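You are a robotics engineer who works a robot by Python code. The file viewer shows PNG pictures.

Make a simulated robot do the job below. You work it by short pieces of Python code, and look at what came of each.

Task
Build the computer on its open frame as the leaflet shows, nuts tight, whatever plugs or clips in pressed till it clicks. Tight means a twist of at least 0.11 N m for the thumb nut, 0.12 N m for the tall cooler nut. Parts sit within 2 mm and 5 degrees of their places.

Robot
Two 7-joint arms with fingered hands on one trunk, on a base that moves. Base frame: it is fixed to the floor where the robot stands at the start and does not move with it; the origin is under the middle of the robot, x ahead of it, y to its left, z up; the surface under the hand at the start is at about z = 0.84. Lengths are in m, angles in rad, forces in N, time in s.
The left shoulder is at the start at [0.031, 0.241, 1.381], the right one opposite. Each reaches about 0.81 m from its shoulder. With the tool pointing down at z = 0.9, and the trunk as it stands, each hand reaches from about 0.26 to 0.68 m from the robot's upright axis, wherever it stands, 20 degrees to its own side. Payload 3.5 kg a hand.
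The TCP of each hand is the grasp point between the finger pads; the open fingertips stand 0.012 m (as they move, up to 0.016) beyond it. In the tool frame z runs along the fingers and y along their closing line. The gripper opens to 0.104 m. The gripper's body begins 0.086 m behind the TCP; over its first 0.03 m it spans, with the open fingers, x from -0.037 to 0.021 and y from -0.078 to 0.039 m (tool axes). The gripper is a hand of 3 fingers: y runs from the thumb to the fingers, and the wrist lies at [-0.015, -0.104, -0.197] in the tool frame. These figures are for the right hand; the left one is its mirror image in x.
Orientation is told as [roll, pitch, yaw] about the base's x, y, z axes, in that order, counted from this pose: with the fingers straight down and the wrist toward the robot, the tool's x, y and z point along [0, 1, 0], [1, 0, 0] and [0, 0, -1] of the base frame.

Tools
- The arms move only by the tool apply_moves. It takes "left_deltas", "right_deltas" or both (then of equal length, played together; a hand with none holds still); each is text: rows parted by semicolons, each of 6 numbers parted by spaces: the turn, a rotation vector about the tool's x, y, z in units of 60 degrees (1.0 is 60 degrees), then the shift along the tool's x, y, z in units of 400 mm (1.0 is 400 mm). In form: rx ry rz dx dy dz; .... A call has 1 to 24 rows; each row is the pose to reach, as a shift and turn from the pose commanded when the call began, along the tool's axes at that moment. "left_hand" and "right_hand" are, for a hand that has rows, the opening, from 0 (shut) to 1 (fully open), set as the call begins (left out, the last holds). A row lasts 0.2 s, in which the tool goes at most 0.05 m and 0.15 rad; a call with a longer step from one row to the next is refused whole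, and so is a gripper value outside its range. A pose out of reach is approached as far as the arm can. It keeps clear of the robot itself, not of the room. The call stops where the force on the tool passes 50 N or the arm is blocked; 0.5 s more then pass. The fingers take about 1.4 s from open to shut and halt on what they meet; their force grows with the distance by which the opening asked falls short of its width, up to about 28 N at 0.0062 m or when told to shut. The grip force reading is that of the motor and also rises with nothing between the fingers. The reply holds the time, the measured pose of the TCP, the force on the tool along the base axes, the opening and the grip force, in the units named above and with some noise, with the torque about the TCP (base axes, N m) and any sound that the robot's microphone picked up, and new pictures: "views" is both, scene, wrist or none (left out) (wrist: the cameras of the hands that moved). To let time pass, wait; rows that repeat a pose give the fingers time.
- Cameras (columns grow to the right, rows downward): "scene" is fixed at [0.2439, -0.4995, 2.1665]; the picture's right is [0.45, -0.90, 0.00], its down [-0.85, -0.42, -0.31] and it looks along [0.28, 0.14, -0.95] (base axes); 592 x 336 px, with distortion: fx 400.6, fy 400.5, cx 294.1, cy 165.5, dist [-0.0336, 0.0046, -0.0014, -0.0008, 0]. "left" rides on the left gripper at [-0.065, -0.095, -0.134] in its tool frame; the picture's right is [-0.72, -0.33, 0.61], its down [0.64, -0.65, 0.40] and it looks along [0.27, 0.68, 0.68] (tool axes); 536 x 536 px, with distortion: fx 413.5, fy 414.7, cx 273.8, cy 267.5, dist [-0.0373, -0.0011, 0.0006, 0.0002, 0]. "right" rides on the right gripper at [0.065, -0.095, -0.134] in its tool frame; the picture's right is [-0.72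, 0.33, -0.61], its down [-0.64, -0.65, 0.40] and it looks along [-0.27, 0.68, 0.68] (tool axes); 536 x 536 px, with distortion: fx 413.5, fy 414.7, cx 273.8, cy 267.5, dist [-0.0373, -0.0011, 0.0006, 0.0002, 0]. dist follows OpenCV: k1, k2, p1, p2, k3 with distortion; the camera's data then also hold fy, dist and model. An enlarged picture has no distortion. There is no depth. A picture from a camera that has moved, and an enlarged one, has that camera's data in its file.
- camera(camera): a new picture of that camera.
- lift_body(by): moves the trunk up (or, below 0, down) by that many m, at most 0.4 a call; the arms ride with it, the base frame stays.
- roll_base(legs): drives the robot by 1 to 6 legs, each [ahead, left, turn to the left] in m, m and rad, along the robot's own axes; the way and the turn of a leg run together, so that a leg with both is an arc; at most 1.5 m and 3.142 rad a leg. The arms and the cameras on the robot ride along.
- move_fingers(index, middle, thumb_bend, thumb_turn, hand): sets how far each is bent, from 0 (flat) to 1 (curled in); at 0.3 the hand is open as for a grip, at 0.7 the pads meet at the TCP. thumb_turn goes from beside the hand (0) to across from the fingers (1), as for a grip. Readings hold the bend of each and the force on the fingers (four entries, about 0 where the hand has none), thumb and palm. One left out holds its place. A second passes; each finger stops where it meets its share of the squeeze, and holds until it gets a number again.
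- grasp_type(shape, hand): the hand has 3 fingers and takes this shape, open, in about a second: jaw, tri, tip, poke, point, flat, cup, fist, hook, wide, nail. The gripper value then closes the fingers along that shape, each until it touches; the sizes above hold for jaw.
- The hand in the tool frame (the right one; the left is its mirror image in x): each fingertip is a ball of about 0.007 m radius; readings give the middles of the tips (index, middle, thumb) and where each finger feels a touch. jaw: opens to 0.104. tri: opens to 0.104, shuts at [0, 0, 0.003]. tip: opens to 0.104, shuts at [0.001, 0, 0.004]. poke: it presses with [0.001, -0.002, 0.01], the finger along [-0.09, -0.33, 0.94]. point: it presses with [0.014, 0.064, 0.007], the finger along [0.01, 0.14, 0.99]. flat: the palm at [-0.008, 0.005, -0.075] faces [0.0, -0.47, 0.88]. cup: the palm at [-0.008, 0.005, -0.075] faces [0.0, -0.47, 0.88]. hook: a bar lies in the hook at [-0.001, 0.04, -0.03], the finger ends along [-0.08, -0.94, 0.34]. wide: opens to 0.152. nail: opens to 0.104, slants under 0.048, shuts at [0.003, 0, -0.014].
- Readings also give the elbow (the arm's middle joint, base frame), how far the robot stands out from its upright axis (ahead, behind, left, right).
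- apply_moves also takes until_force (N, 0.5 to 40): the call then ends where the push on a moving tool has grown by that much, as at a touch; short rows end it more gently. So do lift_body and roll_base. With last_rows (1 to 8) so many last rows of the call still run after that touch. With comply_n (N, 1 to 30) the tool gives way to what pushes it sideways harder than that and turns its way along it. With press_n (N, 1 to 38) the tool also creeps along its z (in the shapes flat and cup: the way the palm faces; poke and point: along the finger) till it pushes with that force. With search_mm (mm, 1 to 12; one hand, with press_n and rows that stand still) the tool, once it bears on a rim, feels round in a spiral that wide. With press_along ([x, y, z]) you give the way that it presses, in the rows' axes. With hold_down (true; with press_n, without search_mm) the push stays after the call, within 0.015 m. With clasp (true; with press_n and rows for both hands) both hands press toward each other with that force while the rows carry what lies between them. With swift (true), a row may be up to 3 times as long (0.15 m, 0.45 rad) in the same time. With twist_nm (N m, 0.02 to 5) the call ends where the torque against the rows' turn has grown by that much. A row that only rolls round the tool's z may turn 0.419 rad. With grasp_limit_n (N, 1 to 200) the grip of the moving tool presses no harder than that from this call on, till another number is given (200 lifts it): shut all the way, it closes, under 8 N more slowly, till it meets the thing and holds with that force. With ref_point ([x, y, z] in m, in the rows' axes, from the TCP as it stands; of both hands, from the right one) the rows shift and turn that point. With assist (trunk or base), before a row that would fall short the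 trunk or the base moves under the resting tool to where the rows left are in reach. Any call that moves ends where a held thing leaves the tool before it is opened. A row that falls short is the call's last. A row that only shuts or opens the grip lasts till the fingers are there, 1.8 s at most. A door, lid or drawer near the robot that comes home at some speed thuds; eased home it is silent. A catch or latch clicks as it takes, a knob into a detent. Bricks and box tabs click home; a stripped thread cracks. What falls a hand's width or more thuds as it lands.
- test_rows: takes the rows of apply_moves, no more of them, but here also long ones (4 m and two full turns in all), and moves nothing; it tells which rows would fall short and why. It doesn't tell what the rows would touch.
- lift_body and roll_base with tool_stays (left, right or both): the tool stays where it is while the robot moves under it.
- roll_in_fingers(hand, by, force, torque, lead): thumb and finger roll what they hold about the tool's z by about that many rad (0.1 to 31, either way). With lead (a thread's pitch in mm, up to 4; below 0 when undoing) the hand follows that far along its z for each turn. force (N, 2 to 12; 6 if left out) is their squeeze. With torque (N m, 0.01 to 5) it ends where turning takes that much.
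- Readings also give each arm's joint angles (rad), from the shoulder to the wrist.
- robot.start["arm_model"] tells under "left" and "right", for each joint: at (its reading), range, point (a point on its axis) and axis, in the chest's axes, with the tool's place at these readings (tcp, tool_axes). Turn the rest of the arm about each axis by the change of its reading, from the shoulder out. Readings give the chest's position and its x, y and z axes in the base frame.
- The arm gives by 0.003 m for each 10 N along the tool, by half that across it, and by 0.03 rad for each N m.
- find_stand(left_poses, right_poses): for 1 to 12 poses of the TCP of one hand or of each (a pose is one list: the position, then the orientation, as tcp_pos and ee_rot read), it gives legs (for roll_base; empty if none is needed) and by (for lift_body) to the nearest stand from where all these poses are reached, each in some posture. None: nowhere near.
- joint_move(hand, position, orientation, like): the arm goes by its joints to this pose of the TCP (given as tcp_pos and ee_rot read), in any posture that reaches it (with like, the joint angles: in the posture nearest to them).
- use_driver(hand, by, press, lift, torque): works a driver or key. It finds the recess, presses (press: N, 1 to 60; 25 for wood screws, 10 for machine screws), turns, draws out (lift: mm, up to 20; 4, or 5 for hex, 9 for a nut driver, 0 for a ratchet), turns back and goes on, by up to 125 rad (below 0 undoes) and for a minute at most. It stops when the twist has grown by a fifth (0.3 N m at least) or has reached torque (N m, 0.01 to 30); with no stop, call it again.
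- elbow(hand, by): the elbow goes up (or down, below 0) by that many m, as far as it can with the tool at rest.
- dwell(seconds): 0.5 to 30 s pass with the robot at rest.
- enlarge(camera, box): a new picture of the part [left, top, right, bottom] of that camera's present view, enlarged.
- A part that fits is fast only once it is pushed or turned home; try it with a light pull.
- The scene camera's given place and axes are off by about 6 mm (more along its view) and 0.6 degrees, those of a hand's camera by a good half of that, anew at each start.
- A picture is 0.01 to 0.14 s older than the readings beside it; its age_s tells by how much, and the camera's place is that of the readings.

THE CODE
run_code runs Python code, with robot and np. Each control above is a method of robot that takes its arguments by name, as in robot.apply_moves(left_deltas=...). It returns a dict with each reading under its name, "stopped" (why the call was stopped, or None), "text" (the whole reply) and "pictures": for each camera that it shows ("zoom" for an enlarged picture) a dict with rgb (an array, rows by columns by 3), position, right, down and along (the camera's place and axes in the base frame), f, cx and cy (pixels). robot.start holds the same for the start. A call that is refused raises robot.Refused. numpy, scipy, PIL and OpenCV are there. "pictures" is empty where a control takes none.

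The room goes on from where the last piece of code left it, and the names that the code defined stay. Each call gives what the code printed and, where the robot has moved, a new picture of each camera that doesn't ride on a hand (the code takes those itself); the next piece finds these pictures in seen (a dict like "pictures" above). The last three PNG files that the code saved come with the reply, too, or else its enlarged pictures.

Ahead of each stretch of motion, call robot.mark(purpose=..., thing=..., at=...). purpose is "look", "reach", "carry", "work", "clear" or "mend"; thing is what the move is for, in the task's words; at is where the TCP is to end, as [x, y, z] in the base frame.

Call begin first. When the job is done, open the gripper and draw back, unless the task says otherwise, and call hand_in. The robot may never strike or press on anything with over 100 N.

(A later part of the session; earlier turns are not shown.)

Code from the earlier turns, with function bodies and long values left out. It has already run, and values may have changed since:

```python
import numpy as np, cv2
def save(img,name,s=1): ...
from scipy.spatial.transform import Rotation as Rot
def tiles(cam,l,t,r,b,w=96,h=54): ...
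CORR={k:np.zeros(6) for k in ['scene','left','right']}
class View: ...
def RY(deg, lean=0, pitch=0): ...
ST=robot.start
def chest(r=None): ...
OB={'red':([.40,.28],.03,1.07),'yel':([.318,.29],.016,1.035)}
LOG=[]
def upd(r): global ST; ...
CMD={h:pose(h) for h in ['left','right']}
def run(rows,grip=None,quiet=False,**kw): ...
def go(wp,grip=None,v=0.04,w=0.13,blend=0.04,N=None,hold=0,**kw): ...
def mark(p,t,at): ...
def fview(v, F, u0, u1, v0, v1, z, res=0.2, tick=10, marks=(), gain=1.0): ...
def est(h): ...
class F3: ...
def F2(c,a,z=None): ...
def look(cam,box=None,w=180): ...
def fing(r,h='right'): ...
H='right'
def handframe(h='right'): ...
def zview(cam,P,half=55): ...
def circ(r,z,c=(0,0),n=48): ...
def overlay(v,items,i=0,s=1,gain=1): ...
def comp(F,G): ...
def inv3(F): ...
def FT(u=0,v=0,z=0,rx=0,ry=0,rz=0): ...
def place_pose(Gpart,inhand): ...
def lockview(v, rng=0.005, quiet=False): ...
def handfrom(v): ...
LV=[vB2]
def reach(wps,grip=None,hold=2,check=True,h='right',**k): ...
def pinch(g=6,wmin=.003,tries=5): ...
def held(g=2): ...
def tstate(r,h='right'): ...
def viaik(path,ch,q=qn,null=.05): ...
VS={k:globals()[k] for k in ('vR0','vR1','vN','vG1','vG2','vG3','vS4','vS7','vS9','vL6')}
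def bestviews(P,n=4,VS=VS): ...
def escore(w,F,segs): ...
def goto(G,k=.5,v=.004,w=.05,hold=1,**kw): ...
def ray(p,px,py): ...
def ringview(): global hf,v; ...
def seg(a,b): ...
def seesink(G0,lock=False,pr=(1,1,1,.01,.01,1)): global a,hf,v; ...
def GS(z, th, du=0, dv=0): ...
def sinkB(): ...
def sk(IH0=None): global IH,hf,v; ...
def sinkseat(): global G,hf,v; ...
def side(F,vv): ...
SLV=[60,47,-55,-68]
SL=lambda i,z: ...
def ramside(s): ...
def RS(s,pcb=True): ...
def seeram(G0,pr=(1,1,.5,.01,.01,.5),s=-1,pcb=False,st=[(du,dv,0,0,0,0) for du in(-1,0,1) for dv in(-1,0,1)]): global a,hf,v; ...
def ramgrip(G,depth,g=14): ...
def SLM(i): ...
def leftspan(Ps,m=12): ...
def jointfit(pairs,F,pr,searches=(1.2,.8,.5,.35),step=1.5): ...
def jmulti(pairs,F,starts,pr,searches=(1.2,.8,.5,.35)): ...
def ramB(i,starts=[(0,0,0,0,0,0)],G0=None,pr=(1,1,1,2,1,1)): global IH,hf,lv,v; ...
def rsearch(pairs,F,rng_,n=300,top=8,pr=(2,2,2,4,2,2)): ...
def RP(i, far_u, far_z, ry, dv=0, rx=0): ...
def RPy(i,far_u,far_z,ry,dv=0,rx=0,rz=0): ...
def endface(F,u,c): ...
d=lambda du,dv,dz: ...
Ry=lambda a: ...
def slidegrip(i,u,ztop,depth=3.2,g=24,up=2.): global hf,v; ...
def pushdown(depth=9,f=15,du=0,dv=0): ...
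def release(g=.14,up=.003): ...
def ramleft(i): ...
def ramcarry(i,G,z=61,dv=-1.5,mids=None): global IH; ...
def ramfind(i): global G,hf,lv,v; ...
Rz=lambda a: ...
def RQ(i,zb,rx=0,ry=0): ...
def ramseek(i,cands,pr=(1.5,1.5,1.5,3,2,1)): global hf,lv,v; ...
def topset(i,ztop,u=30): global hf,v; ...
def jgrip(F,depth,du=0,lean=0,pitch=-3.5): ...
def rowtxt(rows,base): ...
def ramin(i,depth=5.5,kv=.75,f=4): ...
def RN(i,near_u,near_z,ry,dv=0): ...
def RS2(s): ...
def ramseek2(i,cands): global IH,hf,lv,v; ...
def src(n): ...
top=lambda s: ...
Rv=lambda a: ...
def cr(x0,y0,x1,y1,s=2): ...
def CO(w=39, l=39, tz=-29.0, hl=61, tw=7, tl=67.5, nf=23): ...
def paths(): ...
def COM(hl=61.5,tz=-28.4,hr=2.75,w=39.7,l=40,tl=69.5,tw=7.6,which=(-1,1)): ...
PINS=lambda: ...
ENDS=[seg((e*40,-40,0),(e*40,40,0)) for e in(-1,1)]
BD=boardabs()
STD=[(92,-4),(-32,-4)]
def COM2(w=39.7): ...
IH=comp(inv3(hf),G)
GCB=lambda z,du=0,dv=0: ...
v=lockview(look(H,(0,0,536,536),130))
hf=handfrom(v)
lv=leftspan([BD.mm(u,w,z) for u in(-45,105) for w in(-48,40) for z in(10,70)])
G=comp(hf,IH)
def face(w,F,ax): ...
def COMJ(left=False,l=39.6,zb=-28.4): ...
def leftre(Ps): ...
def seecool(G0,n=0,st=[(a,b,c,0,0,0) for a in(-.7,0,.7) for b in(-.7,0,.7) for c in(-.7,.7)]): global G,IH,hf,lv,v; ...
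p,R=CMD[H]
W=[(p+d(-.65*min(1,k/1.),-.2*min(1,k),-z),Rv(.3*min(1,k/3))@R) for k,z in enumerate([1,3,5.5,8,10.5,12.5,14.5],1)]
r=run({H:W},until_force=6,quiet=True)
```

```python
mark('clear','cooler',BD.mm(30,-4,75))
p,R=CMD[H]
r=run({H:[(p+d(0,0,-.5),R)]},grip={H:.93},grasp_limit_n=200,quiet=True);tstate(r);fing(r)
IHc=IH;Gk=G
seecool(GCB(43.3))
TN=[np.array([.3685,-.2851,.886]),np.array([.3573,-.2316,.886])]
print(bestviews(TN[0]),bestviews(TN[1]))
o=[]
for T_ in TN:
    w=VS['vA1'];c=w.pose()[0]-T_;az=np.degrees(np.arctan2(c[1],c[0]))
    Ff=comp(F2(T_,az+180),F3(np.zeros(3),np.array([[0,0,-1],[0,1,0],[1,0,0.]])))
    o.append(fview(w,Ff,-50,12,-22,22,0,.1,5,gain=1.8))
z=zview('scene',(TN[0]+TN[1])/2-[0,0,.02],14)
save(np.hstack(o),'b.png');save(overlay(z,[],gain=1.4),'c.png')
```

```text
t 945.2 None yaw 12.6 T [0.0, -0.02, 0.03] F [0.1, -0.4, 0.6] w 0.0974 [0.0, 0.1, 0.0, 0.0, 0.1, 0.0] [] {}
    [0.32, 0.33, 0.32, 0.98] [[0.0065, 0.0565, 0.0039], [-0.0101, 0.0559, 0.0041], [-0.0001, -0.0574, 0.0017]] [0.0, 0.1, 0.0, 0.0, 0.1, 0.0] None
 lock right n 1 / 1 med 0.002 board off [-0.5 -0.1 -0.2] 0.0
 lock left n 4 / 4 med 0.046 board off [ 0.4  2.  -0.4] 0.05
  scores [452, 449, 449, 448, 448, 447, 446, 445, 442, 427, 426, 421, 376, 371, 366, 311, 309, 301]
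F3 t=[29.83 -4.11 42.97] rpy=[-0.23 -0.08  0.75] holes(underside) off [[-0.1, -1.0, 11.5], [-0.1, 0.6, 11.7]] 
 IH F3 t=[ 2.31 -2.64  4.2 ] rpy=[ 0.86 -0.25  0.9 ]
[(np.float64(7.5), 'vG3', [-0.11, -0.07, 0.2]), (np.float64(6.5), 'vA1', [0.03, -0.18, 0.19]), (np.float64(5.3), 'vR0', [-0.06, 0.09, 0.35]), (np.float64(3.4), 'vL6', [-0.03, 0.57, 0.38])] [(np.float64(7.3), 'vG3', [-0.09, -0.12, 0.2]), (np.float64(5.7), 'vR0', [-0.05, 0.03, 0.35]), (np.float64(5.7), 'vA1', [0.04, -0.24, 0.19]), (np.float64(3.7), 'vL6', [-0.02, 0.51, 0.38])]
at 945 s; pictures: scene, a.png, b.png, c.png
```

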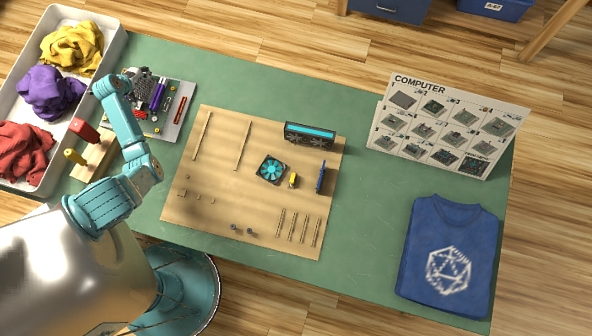

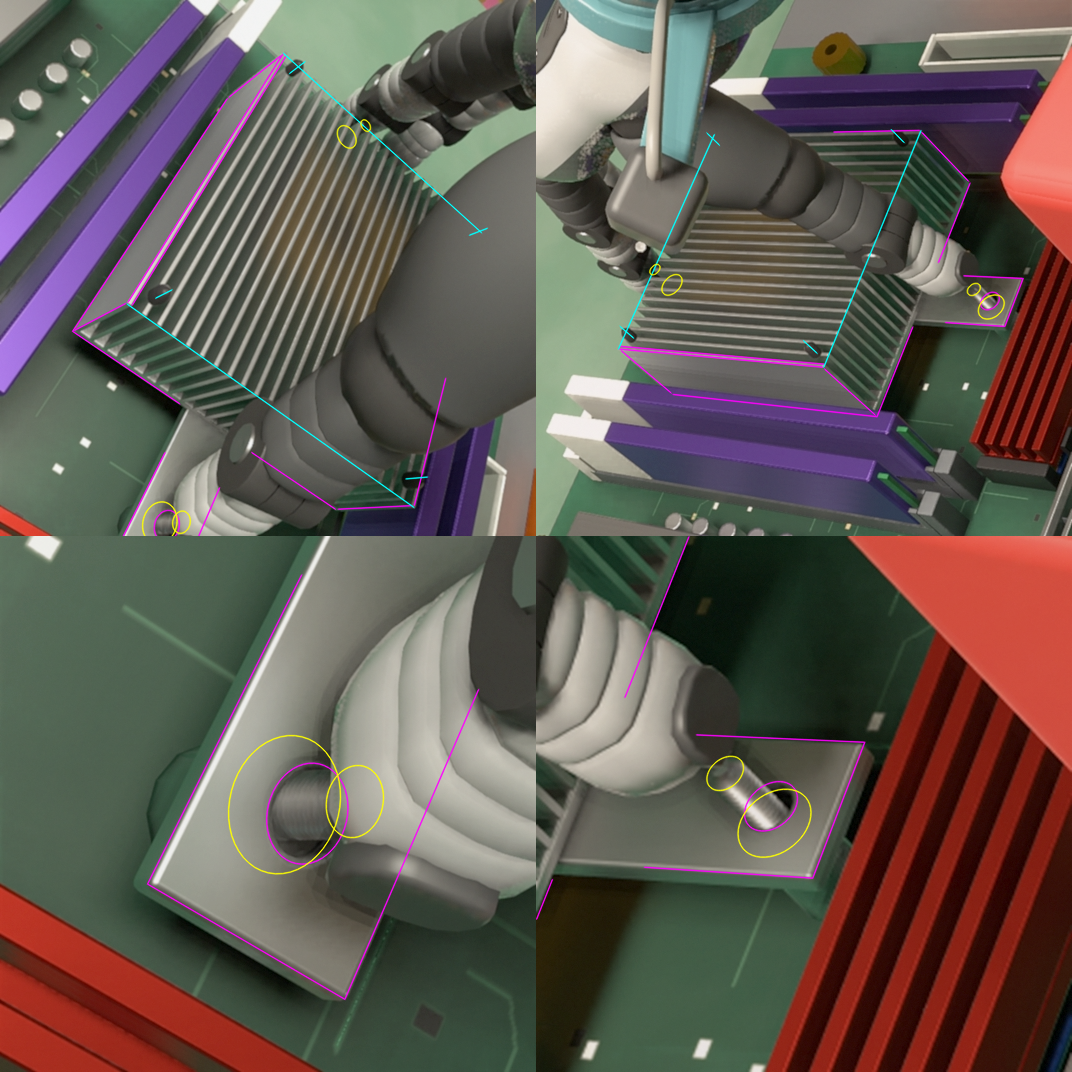

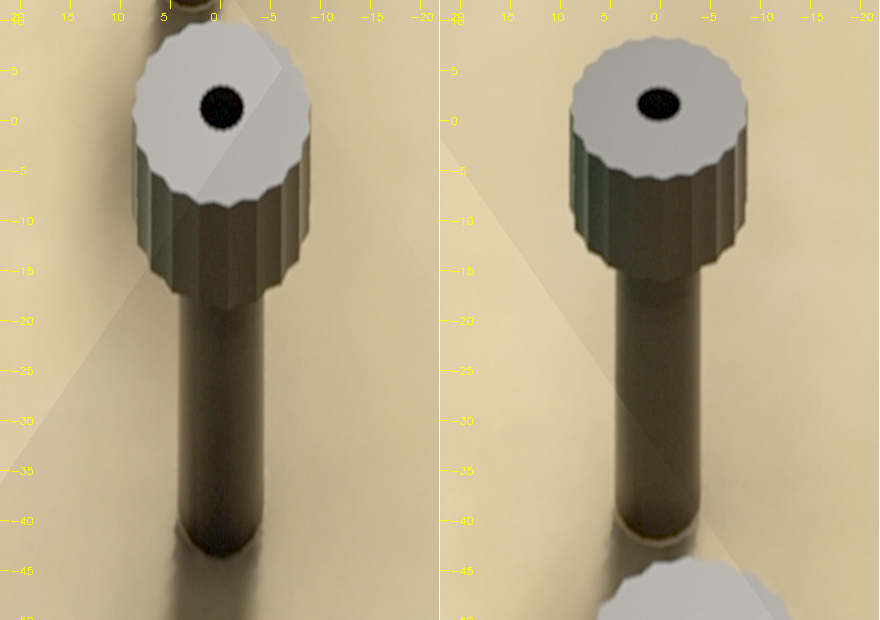

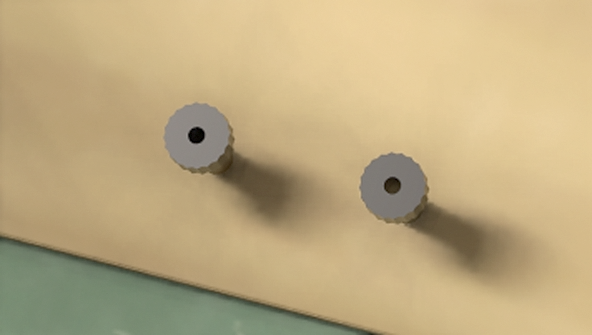

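```python
GCS=G
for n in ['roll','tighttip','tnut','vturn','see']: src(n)
for i,x in enumerate(LOG):
    t=x['text']
    if x.get('right_shape')=='tip' and 560<x['time']<720 or 'roll' in str(x.get('stopped')) :
        extra=[l for l in t.split('\n') if not l.startswith(('left','right','time','trunk','robot x','stands','chest'))]
        if extra or True: print(i,x['time'],x['right_tcp_pos'][2],round(np.degrees(x['right_ee_rot'][2])),x['right_gripper_width'],x['right_finger forces'][0],x['right_wrist_force'][2],x['right_ft_torque'][2],' '.join(extra)[:230])
```

```text
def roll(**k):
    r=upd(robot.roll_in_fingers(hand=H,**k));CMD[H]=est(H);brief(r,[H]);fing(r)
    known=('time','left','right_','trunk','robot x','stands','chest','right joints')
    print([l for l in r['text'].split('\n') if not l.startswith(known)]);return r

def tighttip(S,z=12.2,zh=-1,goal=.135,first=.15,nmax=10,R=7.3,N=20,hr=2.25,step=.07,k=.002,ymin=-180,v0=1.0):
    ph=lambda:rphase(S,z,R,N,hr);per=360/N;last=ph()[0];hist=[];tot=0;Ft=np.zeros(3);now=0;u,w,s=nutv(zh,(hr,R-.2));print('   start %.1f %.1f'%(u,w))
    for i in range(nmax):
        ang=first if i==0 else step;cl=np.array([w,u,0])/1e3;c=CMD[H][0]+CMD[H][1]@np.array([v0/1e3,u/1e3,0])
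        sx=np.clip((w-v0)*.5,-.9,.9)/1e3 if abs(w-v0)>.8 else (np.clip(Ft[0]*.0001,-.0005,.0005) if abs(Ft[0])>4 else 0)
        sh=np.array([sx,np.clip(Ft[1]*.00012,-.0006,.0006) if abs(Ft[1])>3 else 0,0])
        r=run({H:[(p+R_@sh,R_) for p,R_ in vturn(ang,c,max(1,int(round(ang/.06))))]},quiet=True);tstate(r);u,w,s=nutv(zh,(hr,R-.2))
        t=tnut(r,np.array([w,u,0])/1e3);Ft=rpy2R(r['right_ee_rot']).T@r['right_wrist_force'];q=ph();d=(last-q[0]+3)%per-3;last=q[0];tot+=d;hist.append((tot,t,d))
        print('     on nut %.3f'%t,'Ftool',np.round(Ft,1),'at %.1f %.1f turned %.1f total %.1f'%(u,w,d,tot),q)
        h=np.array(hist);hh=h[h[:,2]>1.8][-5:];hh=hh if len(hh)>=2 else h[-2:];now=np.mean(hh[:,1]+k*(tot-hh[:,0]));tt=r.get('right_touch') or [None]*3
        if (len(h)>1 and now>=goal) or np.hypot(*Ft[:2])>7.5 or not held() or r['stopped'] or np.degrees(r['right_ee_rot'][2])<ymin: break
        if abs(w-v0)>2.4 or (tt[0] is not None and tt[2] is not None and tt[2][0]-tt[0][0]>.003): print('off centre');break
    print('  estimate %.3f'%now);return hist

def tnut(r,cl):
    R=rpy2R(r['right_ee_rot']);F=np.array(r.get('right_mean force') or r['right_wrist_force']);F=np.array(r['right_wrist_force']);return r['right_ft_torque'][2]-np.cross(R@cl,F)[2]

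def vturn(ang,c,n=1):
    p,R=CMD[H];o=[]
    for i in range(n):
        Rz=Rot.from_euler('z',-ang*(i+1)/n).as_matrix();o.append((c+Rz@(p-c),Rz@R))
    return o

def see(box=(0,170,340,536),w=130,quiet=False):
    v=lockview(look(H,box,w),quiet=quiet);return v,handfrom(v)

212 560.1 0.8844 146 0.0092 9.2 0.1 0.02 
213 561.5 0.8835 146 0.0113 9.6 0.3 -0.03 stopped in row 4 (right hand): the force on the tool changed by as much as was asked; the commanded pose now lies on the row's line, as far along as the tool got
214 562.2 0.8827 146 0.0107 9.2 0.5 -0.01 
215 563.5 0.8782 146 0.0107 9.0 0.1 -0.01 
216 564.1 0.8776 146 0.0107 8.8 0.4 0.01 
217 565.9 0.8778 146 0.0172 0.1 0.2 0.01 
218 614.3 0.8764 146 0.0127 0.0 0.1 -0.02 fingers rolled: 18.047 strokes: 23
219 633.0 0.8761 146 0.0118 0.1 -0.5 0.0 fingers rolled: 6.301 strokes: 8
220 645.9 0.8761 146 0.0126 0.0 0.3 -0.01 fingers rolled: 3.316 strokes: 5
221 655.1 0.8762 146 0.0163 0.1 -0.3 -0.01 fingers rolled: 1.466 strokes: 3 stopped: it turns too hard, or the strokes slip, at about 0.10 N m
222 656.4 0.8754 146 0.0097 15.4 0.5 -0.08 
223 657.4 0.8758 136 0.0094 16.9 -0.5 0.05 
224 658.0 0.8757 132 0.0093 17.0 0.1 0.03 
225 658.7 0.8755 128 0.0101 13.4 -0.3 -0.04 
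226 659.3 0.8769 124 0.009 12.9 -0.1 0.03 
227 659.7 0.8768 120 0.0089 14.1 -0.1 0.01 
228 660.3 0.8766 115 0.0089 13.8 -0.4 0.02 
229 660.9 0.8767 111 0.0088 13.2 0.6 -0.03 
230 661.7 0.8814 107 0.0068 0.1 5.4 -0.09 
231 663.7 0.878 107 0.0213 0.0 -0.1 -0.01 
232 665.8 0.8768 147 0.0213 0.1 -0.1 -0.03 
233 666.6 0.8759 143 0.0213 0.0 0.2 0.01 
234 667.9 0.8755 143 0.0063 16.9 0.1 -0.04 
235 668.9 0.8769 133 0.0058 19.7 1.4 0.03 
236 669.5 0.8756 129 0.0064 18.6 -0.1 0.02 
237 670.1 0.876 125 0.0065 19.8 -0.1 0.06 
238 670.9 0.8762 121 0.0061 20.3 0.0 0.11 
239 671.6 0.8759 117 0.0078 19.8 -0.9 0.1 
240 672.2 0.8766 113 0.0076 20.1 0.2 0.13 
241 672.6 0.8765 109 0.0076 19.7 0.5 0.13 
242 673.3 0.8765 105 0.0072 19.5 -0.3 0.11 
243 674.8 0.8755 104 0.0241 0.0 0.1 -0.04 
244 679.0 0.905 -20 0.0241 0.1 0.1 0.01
at 945 s; pictures: none, as the robot has not moved
```

```python
TN=[np.array([.3685,-.2851,.8862]),np.array([.3573,-.2316,.8862])]
q0=np.array(ST['right_joint angles']);ch=chest();p,R=CMD[H]
OB.pop('talln',None)
for i in(1,0):
  for y in(100,85,70):
    pa=[(p,R),(p+[0,0,.04],R),(np.array([.52,.02,.955]),RY(50)),(TN[i]+[.01,.01,.035],RY(y)),(TN[i],RY(y))]
    a=viaik(pa,ch,q0,null=.05);print(i,y,a)
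    for st,y2 in((STD[0],85),(STD[1],100)):
        pb=[(TN[i],RY(y)),(TN[i]+[.02,.02,.03],RY(y)),(np.array([.56,.05,.97]),RY(y2)),(BD.mm(*st,95),RY(y2)),(BD.mm(*st,53),RY(y2)),(BD.mm(*st,53),RY(y2-45))]
        print('      ',viaik(pb,ch,a[5],null=.05))
```

```text
1 100 (np.float64(0.0), 0.07, 0.2, 0.047, 'red', array([-0.96, -0.09,  1.25,  1.87,  1.54, -1.64, -1.91]), array([ 0.12, -0.27,  1.14]))
       (np.float64(0.0), 0.2, 0.76, 0.106, 'tab', array([ 0.56,  0.55, -0.06,  1.21,  0.36, -1.1 ,  0.26]), array([0.45, 0.01, 1.09]))
       (np.float64(0.0), 0.2, 0.76, 0.035, 'red', array([ 0.2 ,  0.57, -0.03,  1.76,  0.44, -1.22,  0.25]), array([ 0.42, -0.07,  1.06]))
1 85 (np.float64(0.0), 0.08, 0.22, 0.047, 'red', array([-0.93, -0.18,  1.31,  1.9 ,  1.54, -1.56, -1.76]), array([ 0.1 , -0.25,  1.13]))
       (np.float64(0.0), 0.22, 0.76, 0.106, 'tab', array([ 0.56,  0.54, -0.04,  1.21,  0.35, -1.1 ,  0.25]), array([0.45, 0.01, 1.09]))
       (np.float64(0.0), 0.22, 0.76, 0.035, 'red', array([ 0.2 ,  0.56, -0.02,  1.76,  0.43, -1.23,  0.24]), array([ 0.41, -0.07,  1.06]))
1 70 (np.float64(0.0), 0.08, 0.12, 0.047, 'red', array([-0.9 , -0.28,  1.35,  1.94,  1.53, -1.45, -1.6 ]), array([ 0.08, -0.23,  1.13]))
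       (np.float64(0.0), 0.12, 0.76, 0.106, 'tab', array([ 0.55,  0.53, -0.03,  1.21,  0.34, -1.11,  0.24]), array([0.45, 0.01, 1.09]))
       (np.float64(0.0), 0.12, 0.76, 0.035, 'red', array([ 0.2 ,  0.55, -0.01,  1.76,  0.43, -1.23,  0.23]), array([ 0.41, -0.07,  1.06]))
0 100 (np.float64(0.0), 0.08, 0.19, 0.047, 'red', array([-0.96,  0.  ,  1.32,  1.66,  1.57, -1.71, -2.05]), array([ 0.15, -0.28,  1.14]))
       (np.float64(0.0), 0.19, 0.76, 0.106, 'tab', array([ 0.56,  0.55, -0.07,  1.21,  0.36, -1.1 ,  0.27]), array([0.45, 0.01, 1.1 ]))
       (np.float64(0.0), 0.19, 0.76, 0.035, 'red', array([ 0.2 ,  0.57, -0.03,  1.76,  0.44, -1.22,  0.25]), array([ 0.42, -0.07,  1.06]))
0 85 (np.float64(0.0), 0.09, 0.22, 0.047, 'red', array([-0.93, -0.08,  1.39,  1.68,  1.58, -1.63, -1.88]), array([ 0.13, -0.27,  1.14]))
       (np.float64(0.0), 0.23, 0.76, 0.106, 'tab', array([ 0.56,  0.54, -0.05,  1.21,  0.35, -1.1 ,  0.25]), array([0.45, 0.01, 1.09]))
       (np.float64(0.0), 0.23, 0.76, 0.035, 'red', array([ 0.2 ,  0.56, -0.02,  1.76,  0.44, -1.23,  0.24]), array([ 0.42, -0.07,  1.06]))
0 70 (np.float64(0.0), 0.1, 0.23, 0.047, 'red', array([-0.89, -0.17,  1.45,  1.73,  1.57, -1.54, -1.7 ]), array([ 0.11, -0.25,  1.13]))
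       (np.float64(0.0), 0.23, 0.76, 0.106, 'tab', array([ 0.55,  0.53, -0.03,  1.21,  0.34, -1.11,  0.24]), array([0.45, 0.01, 1.09]))
       (np.float64(0.0), 0.23, 0.76, 0.035, 'red', array([ 0.2 ,  0.55, -0.01,  1.76,  0.43, -1.23,  0.23]), array([ 0.41, -0.07,  1.06]))
at 945 s; pictures: none, as the robot has not moved
```

```python
p,R=CMD[H]
r=go({H:[(p+[0,0,.022],R),(p+[0,-.015,.045],RY(18))]},v=.025,blend=.015,quiet=True);tstate(r)
r=upd(robot.grasp_type(shape='tip',hand=H));print(r['stopped'])
mark('reach','tall cooler nut',TN[1])
wps=[(np.array([.52,.02,.955]),RY(52)),(TN[1]+[.03,.05,.04],RY(86)),(TN[1]+[0,0,.024],RY(90))]
r=reach(wps,grip=.33,hold=1,blend=.04);fing(r)
v=look(H,(0,100,400,536),130);hf=handframe();print(hf)
def TNM(az,n=1,head=True,stem=True,zs=-40):
    # top centre origin; silhouettes for a viewer at azimuth az (deg, in the nut's frame)
    c,s=np.cos(np.radians(az)),np.sin(np.radians(az));L=[circ(2.15,0,n=24),circ(8.75,0,n=40)]
    for e in(-1,1):
        L+=[seg((-e*8.85*s,e*8.85*c,-1),(-e*8.85*s,e*8.85*c,-9.5))]
        if stem: L+=[seg((-e*4.25*s,e*4.25*c,-20),(-e*4.25*s,e*4.25*c,zs+.5))]
    t=np.radians(az+np.linspace(-70,70,15));L+=[np.c_[8.75*np.cos(t),8.75*np.sin(t),-10+0*t]]
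    if stem: L+=[np.c_[4.25*np.cos(t),4.25*np.sin(t),zs+0*t]]
    return L
def azof(w,F): c=F.inv(w.pose()[0]);return np.degrees(np.arctan2(c[1],c[0]))
F0=F2(TN[1],90);F0.t[2]=.8857
G=jmulti([(v,TNM(azof(v,F0)))],F0,[(a,b,0,0,0,0) for a in(-3,0,3) for b in(-3,0,3)],(3,3,.4,.02,.02,.01),(2,1.2,.8,.5));print(G,hf.inv(G.t)*1e3)
save(np.hstack([v.fixed()[0]['rgb'],overlay(zview(H,G.mm(0,0,-18),55),[(G,TNM(azof(v,G)))],gain=1.5)]),'a.png')
```

```text
t 946.5 None yaw 17.9 T [-0.02, -0.01, 0.02] F [0.2, -0.7, -0.6] w 0.0978 [0.0, 0.1, 0.0, 0.1, 0.0, 0.0] [] {}
None
right rows 17 err 0.0001 margin 0.00 clear 0.054 red row 1 elbow [ 0.1088 -0.2922  1.1906] q [-1.15 -0.09  1.16  1.95  1.71 -1.41 -1.78]
t 951.6 stopped None {}
  right [ 0.3567 -0.2326  0.9104] [-0.4 -0.1 90.1] F [0.2, -0.7, 0.1] T [-0.01, 0.01, -0.01] w 0.0315 g 0.0 el [0.1104, -0.2947, 1.1935]
  err right [-0.7 -1.   0.3  0.3 -5.4  1.6]
    [0.56, 0.93, 0.57, 1.0] [[-0.0002, 0.0236, 0.0043], [-0.0098, -0.0048, -0.0466], [0.0, -0.0253, 0.003]] [0.0, 0.0, 0.0, 0.1, 0.1, 0.1] None
F3 t=[ 356.63 -232.58  910.49] rpy=[-0.31 -0.02 90.09]
  scores [94, 94, 91, 91, 83, 39, 39, 34, 24]
F3 t=[ 357.64 -231.67  885.74] rpy=[ 0. -0. 90.] [  0.8964  -0.8713 -24.7556]
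at 952 s; pictures: scene, a.png
```

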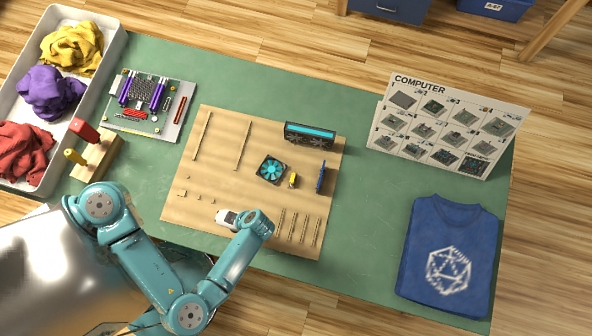

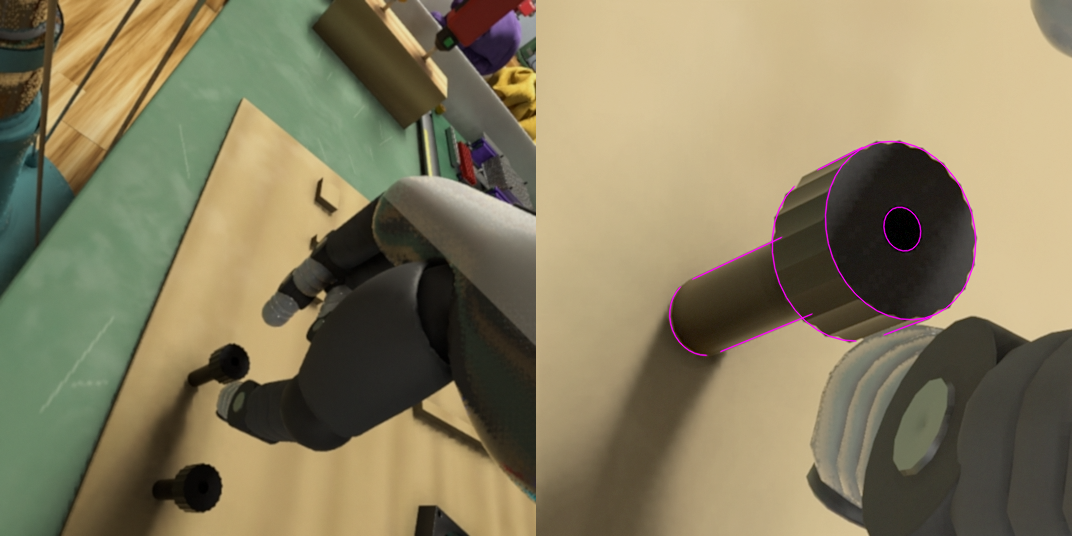

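```python
GN=G
def tpose(F,yaw,pitch=-2,off=(-.8,.5),dz=-5):
    # nut axis at ball height sits at hand (u,v)=off ; ball centres 3.6 below the TCP
    R_=RY(yaw,0,pitch);return (F.mm(0,0,dz)-R_@np.array([off[1],off[0],3.6])/1e3,R_)
tg=tpose(GN,90);lag=est(H)[0]-CMD[H][0]
r=reach([(tg[0]-.5*lag+[0,0,.016],tg[1]),(tg[0]-.5*lag,tg[1])],v=.012,blend=.008,hold=1,until_force=3);fing(r)
def seetn(G0,pr=(2,2,.4,.02,.02,.01),st=[(a,b,0,0,0,0) for a in(-1.5,0,1.5) for b in(-1.5,0,1.5)]):
    global v,hf,G
    v=look(H,(120,220,340,440),110);hf=handframe()
    G=jmulti([(v,TNM(azof(v,G0)))],G0,st,pr,(1.4,.9,.5,.35));print(G,'ball-height axis in hand',np.round(hf.inv(G.mm(0,0,-5))*1e3,2))
    save(overlay(zview(H,G.mm(0,0,-15),60),[(G,TNM(azof(v,G)))],gain=1.6),'a.png')
seetn(GN)
```

```text
right rows 4 err 0.0001 margin 0.00 clear 0.103 tab row 3 elbow [ 0.1172 -0.2901  1.1772] q [-1.11 -0.07  1.11  1.85  1.71 -1.39 -1.85]
t 953.3 stopped None {}
  right [ 0.359  -0.2307  0.8847] [ 0.1 -1.7 90.1] F [-0.7, -0.2, 0.8] T [0.01, -0.01, -0.01] w 0.0315 g 0.0 el [0.1223, -0.3, 1.1896]
  err right [-0.1 -0.6  0.7 -5.1  2.   2.3]
    [0.56, 0.93, 0.57, 1.0] [[-0.0002, 0.0236, 0.0043], [-0.0098, -0.0048, -0.0466], [0.0, -0.0253, 0.003]] [0.0, 0.0, 0.0, 0.0, 0.0, 0.0] None
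  scores [89, 89, 85, 84, 79, 78, 77, 76, 28]
F3 t=[ 357.1  -231.45  885.36] rpy=[-0.   -0.01 90.  ] ball-height axis in hand [-0.48  1.25 -4.51]
at 953 s; pictures: scene, a.png
```

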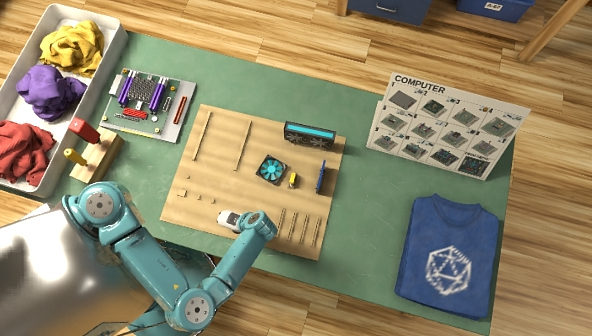

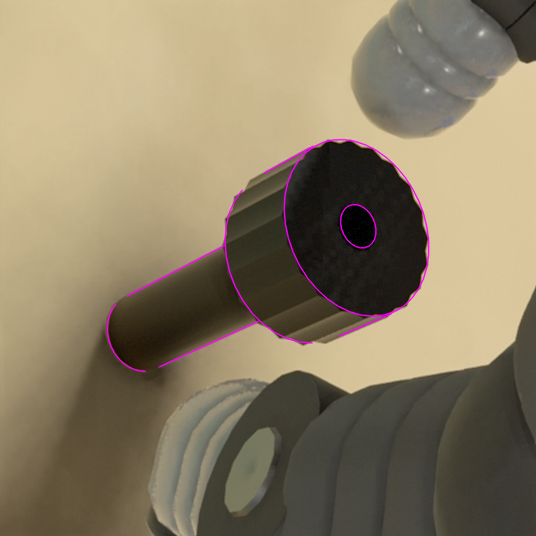

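```python
p,R=CMD[H]
p2=p+hf.R@np.array([.2,.7,-.6])/1e3
r=run({H:[(p2,R)]*2},grip={H:.25},quiet=True)
seetn(G)
x=hf.inv(G.mm(0,0,-5))*1e3
if abs(x[1]-.5)<.8 and abs(x[0]+.8)<1.2:
    r,ok=pinch(10);tstate(r)
    if ok:
        mark('carry','tall cooler nut',BD.mm(*STD[0],58))
        p,R=CMD[H];r=go({H:[(p+[.003,.003,.012],R),(p+[.015,.015,.024],R)]},v=.014,blend=.01,quiet=True);tstate(r)
        hf0,G0_=hf,G;IH=comp(inv3(hf),G);seetn(comp(handframe(),IH),pr=(2,2,1,4,4,.01),st=[(a,0,0,b,c,0) for a in(-1,1) for b in(-3,0,3) for c in(-3,0,3)]);IH=comp(inv3(hf),G);print(IH)
```

```text
scores [91, 91, 91, 91, 90, 89, 88, 42, 19]
F3 t=[ 357.59 -232.33  885.05] rpy=[-0.   -0.01 90.  ] ball-height axis in hand [-1.9  -0.3  -3.34]
at 954 s; pictures: scene, a.png
```

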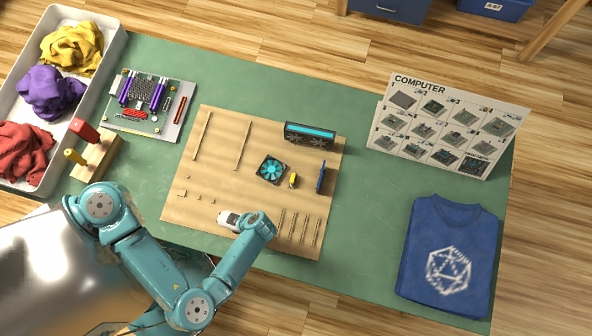

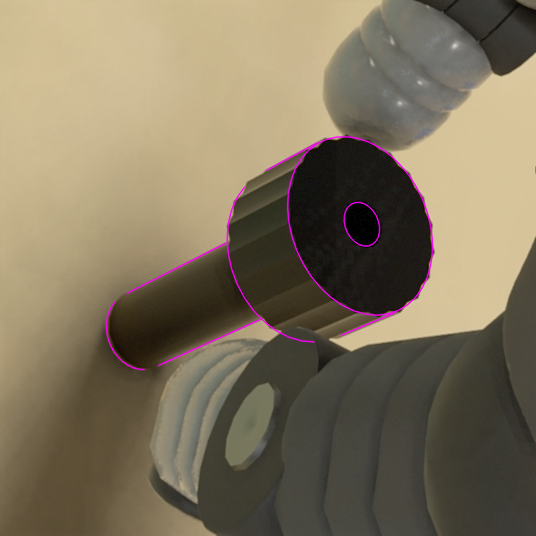

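```python
p,R=CMD[H]
CMD[H]=CMD[H]
r=run({H:[(p+hf.R@np.array([-.4,-.35,0])/1e3,R)]},grip={H:0},grasp_limit_n=10,quiet=True);tstate(r)
ok=held(6)
if not ok: r,ok=pinch(10)
fing(r)
if ok:
    mark('carry','tall cooler nut',BD.mm(*STD[0],58))
    IH=comp(inv3(hf),G)
    p,R=CMD[H];r=go({H:[(p+[.002,.002,.012],R),(p+[.015,.015,.024],R)]},v=.014,blend=.01,quiet=True);tstate(r)
    seetn(comp(handframe(),IH),pr=(2,2,1,4,4,.01),st=[(a,0,0,b,c,0) for a in(-1,1) for b in(-3,0,3) for c in(-3,0,3)]);IH=comp(inv3(hf),G);print(IH)
```

```text
t 955.7 None yaw 90.2 T [-0.03, 0.01, 0.02] F [0.4, -0.2, -0.3] w 0.0124 [9.6, 0.0, 0.0, 0.1, 9.7, 0.0] [[0.7, 7.0, 4.0], None, [0.4, -9.6, 3.1]] {}
    [0.66, 0.96, 0.65, 1.0] [[0.0012, 0.0121, 0.0037], [-0.0097, -0.0028, -0.052], [-0.0002, -0.0156, 0.0028]] [9.6, 0.0, 0.0, 0.1, 9.7, 0.0] [[0.0007, 0.007, 0.004], None, [0.0004, -0.0096, 0.0031]]
  t 957.0 None yaw 90.2 T [0.0, -0.03, 0.03] F [-0.4, -0.2, 0.7] w 0.0125 [9.4, 0.0, 0.0, 0.0, 9.4, 0.1] [[1.2, 7.6, 3.3], None, [-0.7, -8.8, 2.8]] {}
  scores [78, 75, 75, 75, 75, 74, 74, 74, 71, 64, 55, 51, 51, 50, 37, 35, 27, 24]
F3 t=[ 373.84 -217.22  910.12] rpy=[-0.22  0.19 90.03] ball-height axis in hand [-0.68 -0.73 -3.03]
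F3 t=[-0.51 -0.72  1.96] rpy=[-0.09  2.02 -0.12]
at 957 s; pictures: scene, a.png
```

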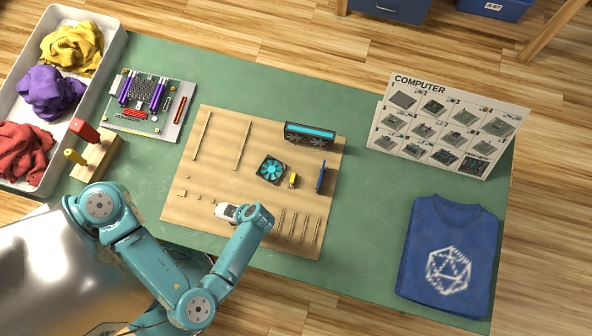

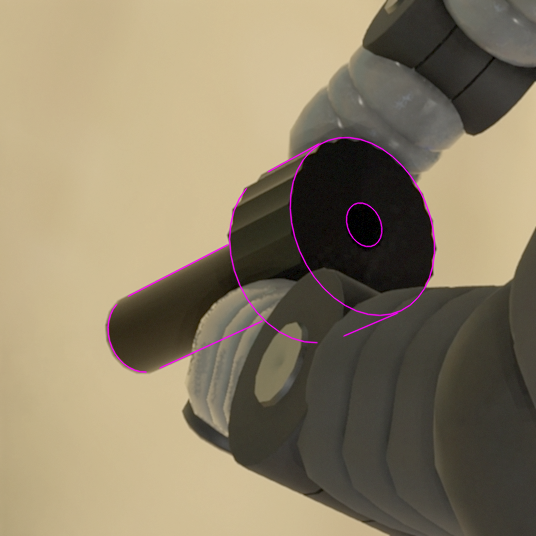

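```python
def GT(S,z,yaw): return comp(BD,FT(S[0],S[1],z,rz=yaw-BD.a))
YW=84
T3=place_pose(GT(STD[0],69.5,YW),IH);T2=place_pose(GT(STD[0],92,YW),IH);T1=place_pose(GT((85,-95),102,YW),IH)
p,R=CMD[H]
wps=[(p+[.09,.09,.04],RY(88,0,-2)),T1,T2,T3]
r=reach(wps,v=.04,blend=.025,hold=1);tstate(r)
def seetn2(S,G0=None,st=None,stem=True):
    global v,hf,G,lv,IH
    v=lockview(look(H,(0,0,536,536),130));hf=handfrom(v);G0=G0 or comp(hf,IH)
    v2=look(H,(120,220,340,440),90);v2.d=v.d
    lv=leftre([G0.mm(a,b,c) for a in(-12,12) for b in(-12,12) for c in(5,-45)])
    st=st or [(a,b,0,c,e,0) for a in(-1,1) for b in(-1,1) for c,e in((0,0),(2,0),(-2,0),(0,2),(0,-2))]
    G=jmulti([(v2,TNM(azof(v2,G0),stem=stem)),(lv,TNM(azof(lv,G0),stem=stem))],G0,st,(2,2,1.5,4,4,.01),(1.4,.9,.5,.35));IH=comp(inv3(hf),G)
    f=lambda z:np.round(BD.inv(G.mm(0,0,z))*1e3-[S[0],S[1],0],2)
    print('top',f(0),'foot',f(-40),' IH',IH)
    it=lambda w:[(G,TNM(azof(w,G))),(BD,[circ(2,22.5,S),circ(1,24,S),circ(2.9,14.6,S)])]
    a=zview(H,G.mm(0,0,-20),55);a.d=v.d;b=zview('left',G.mm(0,0,-18),22);b.pos0,b.R0,b.d=lv.pos0,lv.R0,lv.d
    save(np.hstack([overlay(a,it(a),gain=1.6,s=1.4),overlay(b,it(b),gain=1.6,s=1.4)]),'a.png')
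seetn2(STD[0])
```

```text
right rows 18 err 0.0001 margin 0.00 clear 0.133 tab row 0 elbow [0.4981 0.0011 1.1501] q [ 0.75  0.75 -0.32  0.89  1.24 -1.03 -0.78]
t 961.0 stopped None {}
  right [0.7008 0.3042 0.9318] [ 0.2 -2.2 84.3] F [0.2, 0.4, -0.5] T [0.0, 0.0, -0.01] w 0.0125 g 10.1 el [0.4847, 0.015, 1.1381]
  err right [1.  1.2 1.1 2.8 1.7 3. ]
  t 961.0 None yaw 84.3 T [0.0, 0.0, -0.01] F [0.2, 0.4, -0.5] w 0.0125 [8.7, 0.1, 0.0, 0.0, 8.7, 0.0] [[0.8, 8.3, 3.9], None, [1.3, -9.1, 2.6]] {}
Traceback (most recent call last):
  File "code28", line 71, in register
    o=findlm(v,G,LM,s);G,r=fitpose([(v,o)],G,pr)
                           ~~~~~~~^^^^^^^^^^^^^^
  File "code28", line 53, in fitpose
    s=least_squares(res,np.zeros(6),x_scale=1e-3);r=np.linalg.norm(e(s.x),axis=1)
  File "code28", line 51, in res
    r=e(d)/1e-4;r=r/(1+(r**2).sum(1,keepdims=True)/4)**.4
      ~^^^
  File "code28", line 49, in e
    return np.vstack(o)
           ~~~~~~~~~^^^
ValueError: need at least one array to concatenate
at 961 s; pictures: scene, 8036_zoom.png, 8037_zoom.png, 8038_zoom.png
```

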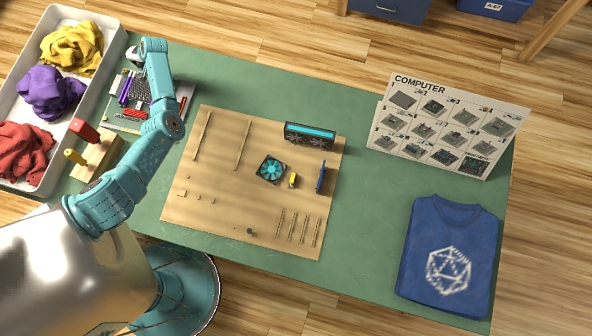

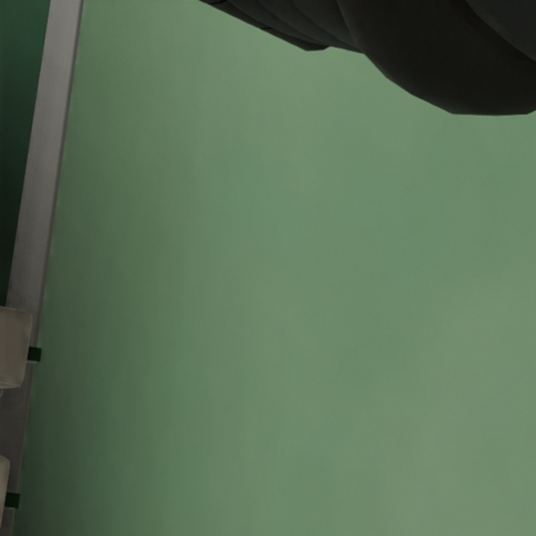

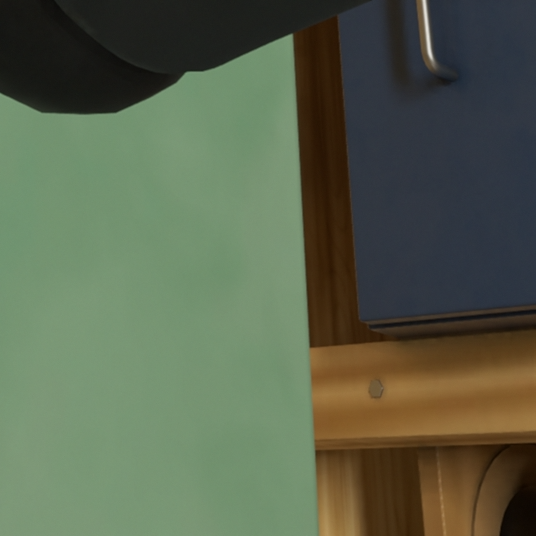

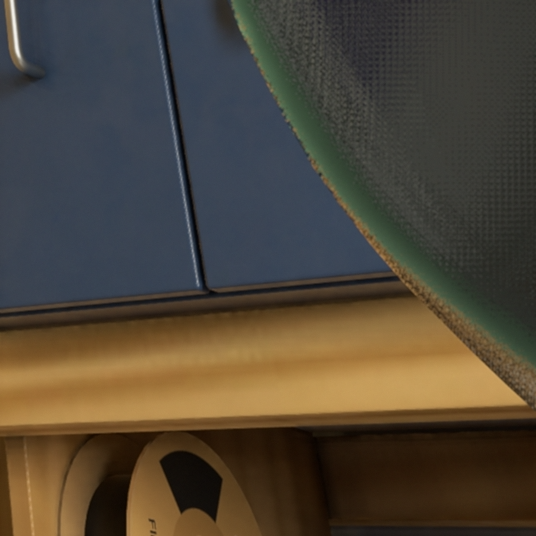

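```python
CB=comp(inv3(BD),GCS);print(CB)
def xf(F,L): return [F(*(P.T/1e3))*1e3 for P in L]
def SCN():
    L=[seg((-39.6,s*40,0),(39.6,s*40,0)) for s in(-1,1)]+[seg((-39.6,s*39,0),(39.6,s*39,0)) for s in(-1,1)]
    L+=COM(62,-28.4,2.9,39.7,40,69.9,7.9)[2:]
    L=xf(CB,L)
    for c in SLV: L+=[seg((-32.5,c+s*3.4,34.1),(92.5,c+s*3.4,34.1)) for s in(-1,1)]+[seg((u,c-3,34.1),(u,c+3,34.1)) for u in(-33.5,68.3,93.5)]
    return L
v=look(H,(0,0,400,536),130)
z=zview(H,BD.mm(85,-4,30),150);z2=zview(H,BD.mm(92,-4,25),45)
it=[(BD,SCN()),(BD,[circ(2,22.5,STD[0]),circ(1,24,STD[0])])]
save(np.hstack([overlay(z,it,gain=1.7,s=1.4),overlay(z2,it,gain=1.7,s=1.4)]),'a.png')
```

```text
F3 t=[29.83 -4.11 42.97] rpy=[-0.23 -0.08  0.75]
at 961 s; pictures: a.png
```

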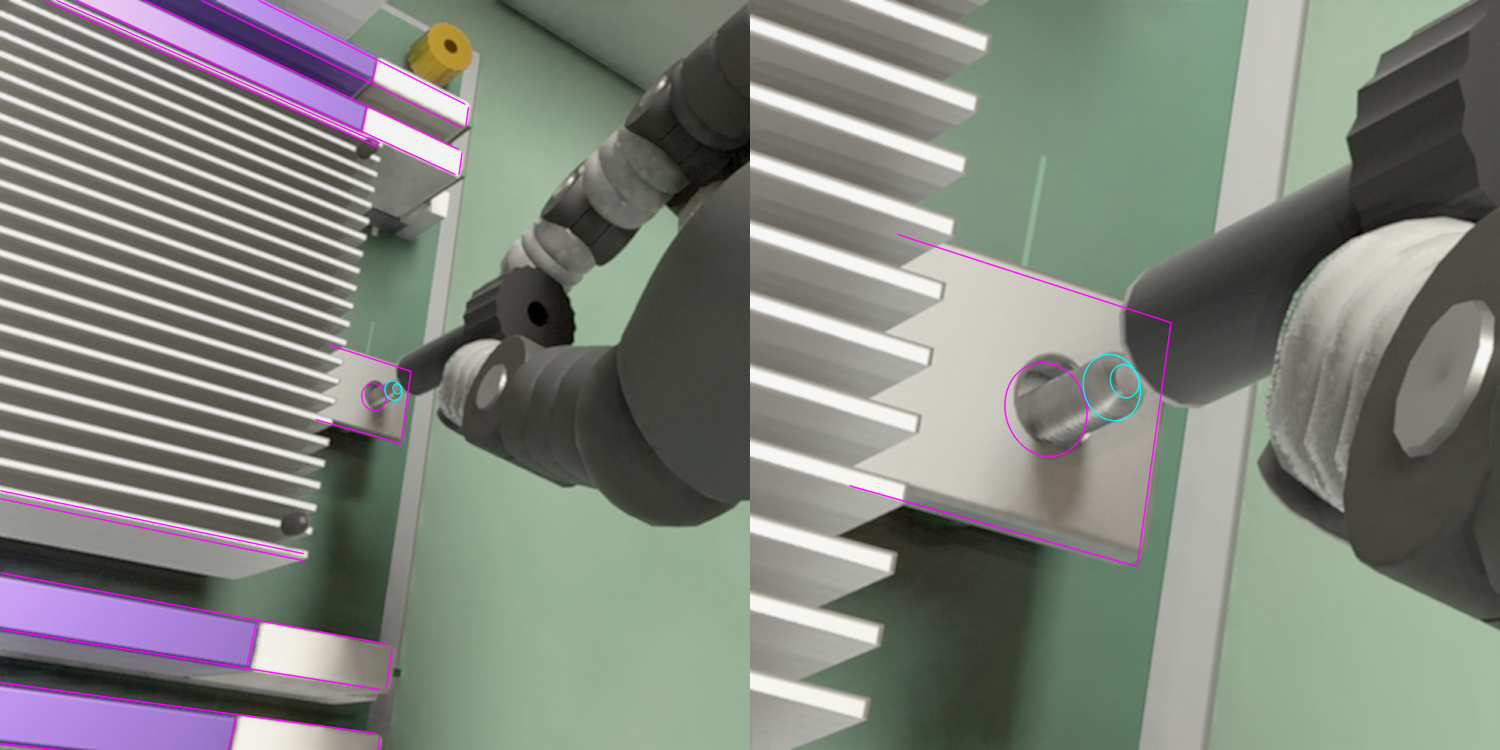

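```python
def setlock(v,Gv):
    pos,R=v.pose();pos2=BD(*Gv.inv(pos));R2=R@Gv.R@BD.R.T
    v.d=np.r_[Rot.from_matrix(R2@v.R0.T).as_rotvec(),v.R0@(pos2-v.pos0)]-CORR[v.cam];return v
def edgelock(v,L=None,quiet=False):
    L=L or SCN();v.d=np.zeros(6);R_=[]
    for s in[(a,b,0,0,0,0) for a in(-1,0,1) for b in(-1,0,1)]:
        G_=jointfit([(v,L)],comp(BD,FT(*s)),(1.5,1.5,1.5,.12,.12,.12),(1.4,.8,.5),step=4);R_.append((escore(v,G_,L),G_))
    R_.sort(key=lambda a:-a[0]);Gv=R_[0][1]
    if not quiet: print(' edgelock',[round(a[0]) for a in R_[:5]],comp(inv3(BD),Gv))
    v.lm=[];return setlock(v,Gv)
def anylock(v,nmin=4):
    try:
        lockview(v)
        if len(v.lm)>=nmin: return v
    except Exception as e: pass
    return edgelock(v)
def leftre(Ps):
    w=leftspan(Ps)
    try:
        l2=lockview(View('left',tiles('left',*LV[0].box,w=80,h=80)),quiet=True)
        if len(l2.lm)>=4: w.pos0,w.R0,w.d=l2.pos0,l2.R0,l2.d;LV[0].pos0,LV[0].R0,LV[0].d=l2.pos0,l2.R0,l2.d
        print(' left marks',len(l2.lm))
    except Exception: print(' left: no marks')
    return w
def seetn2(S,G0=None,st=None,stem=True,pr=(2,2,1.5,4,4,.01)):
    global v,hf,G,lv,IH
    v=anylock(look(H,(0,0,400,536),130));hf=handfrom(v);G0=G0 or comp(hf,IH)
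    v2=look(H,(120,220,340,440),90);v2.pos0,v2.R0,v2.d=v.pos0,v.R0,v.d
    lv=leftre([G0.mm(a,b,c) for a in(-12,12) for b in(-12,12) for c in(5,-45)])
    st=st or [(a,b,0,c,e,0) for a in(-1,1) for b in(-1,1) for c,e in((0,0),(2,0),(-2,0),(0,2),(0,-2))]
    G=jmulti([(v2,TNM(azof(v2,G0),stem=stem)),(lv,TNM(azof(lv,G0),stem=stem))],G0,st,pr,(1.4,.9,.5,.35));IH=comp(inv3(hf),G)
    f=lambda z:np.round(BD.inv(G.mm(0,0,z))*1e3-[S[0],S[1],0],2)
    print('top',f(0),'foot',f(-40),' IH',IH)
    it=lambda w:[(G,TNM(azof(w,G))),(BD,[circ(2,22.5,S),circ(1,24,S)]),(BD,SCN())]
    a=zview(H,G.mm(0,0,-20),55);a.d=v.d;b=zview('left',G.mm(0,0,-18),22);b.pos0,b.R0,b.d=lv.pos0,lv.R0,lv.d
    save(np.hstack([overlay(a,it(a),gain=1.6,s=1.4),overlay(b,it(b),gain=1.6,s=1.4)]),'a.png')
seetn2(STD[0])
```

```text
edgelock [468, 465, 462, 440, 418] F3 t=[0.3  0.35 0.35] rpy=[ 0.02 -0.02  0.07]
 left marks 3
  scores [169, 168, 168, 161, 160, 158, 150, 148, 148, 121, 120, 120, 119, 119, 119, 116, 112, 103, 93, 85]
top [-2.04 -0.4  72.74] foot [-1.77 -0.57 32.74]  IH F3 t=[-1.78  0.61  4.43] rpy=[-0.7   2.18 -0.12]
at 961 s; pictures: a.png
```

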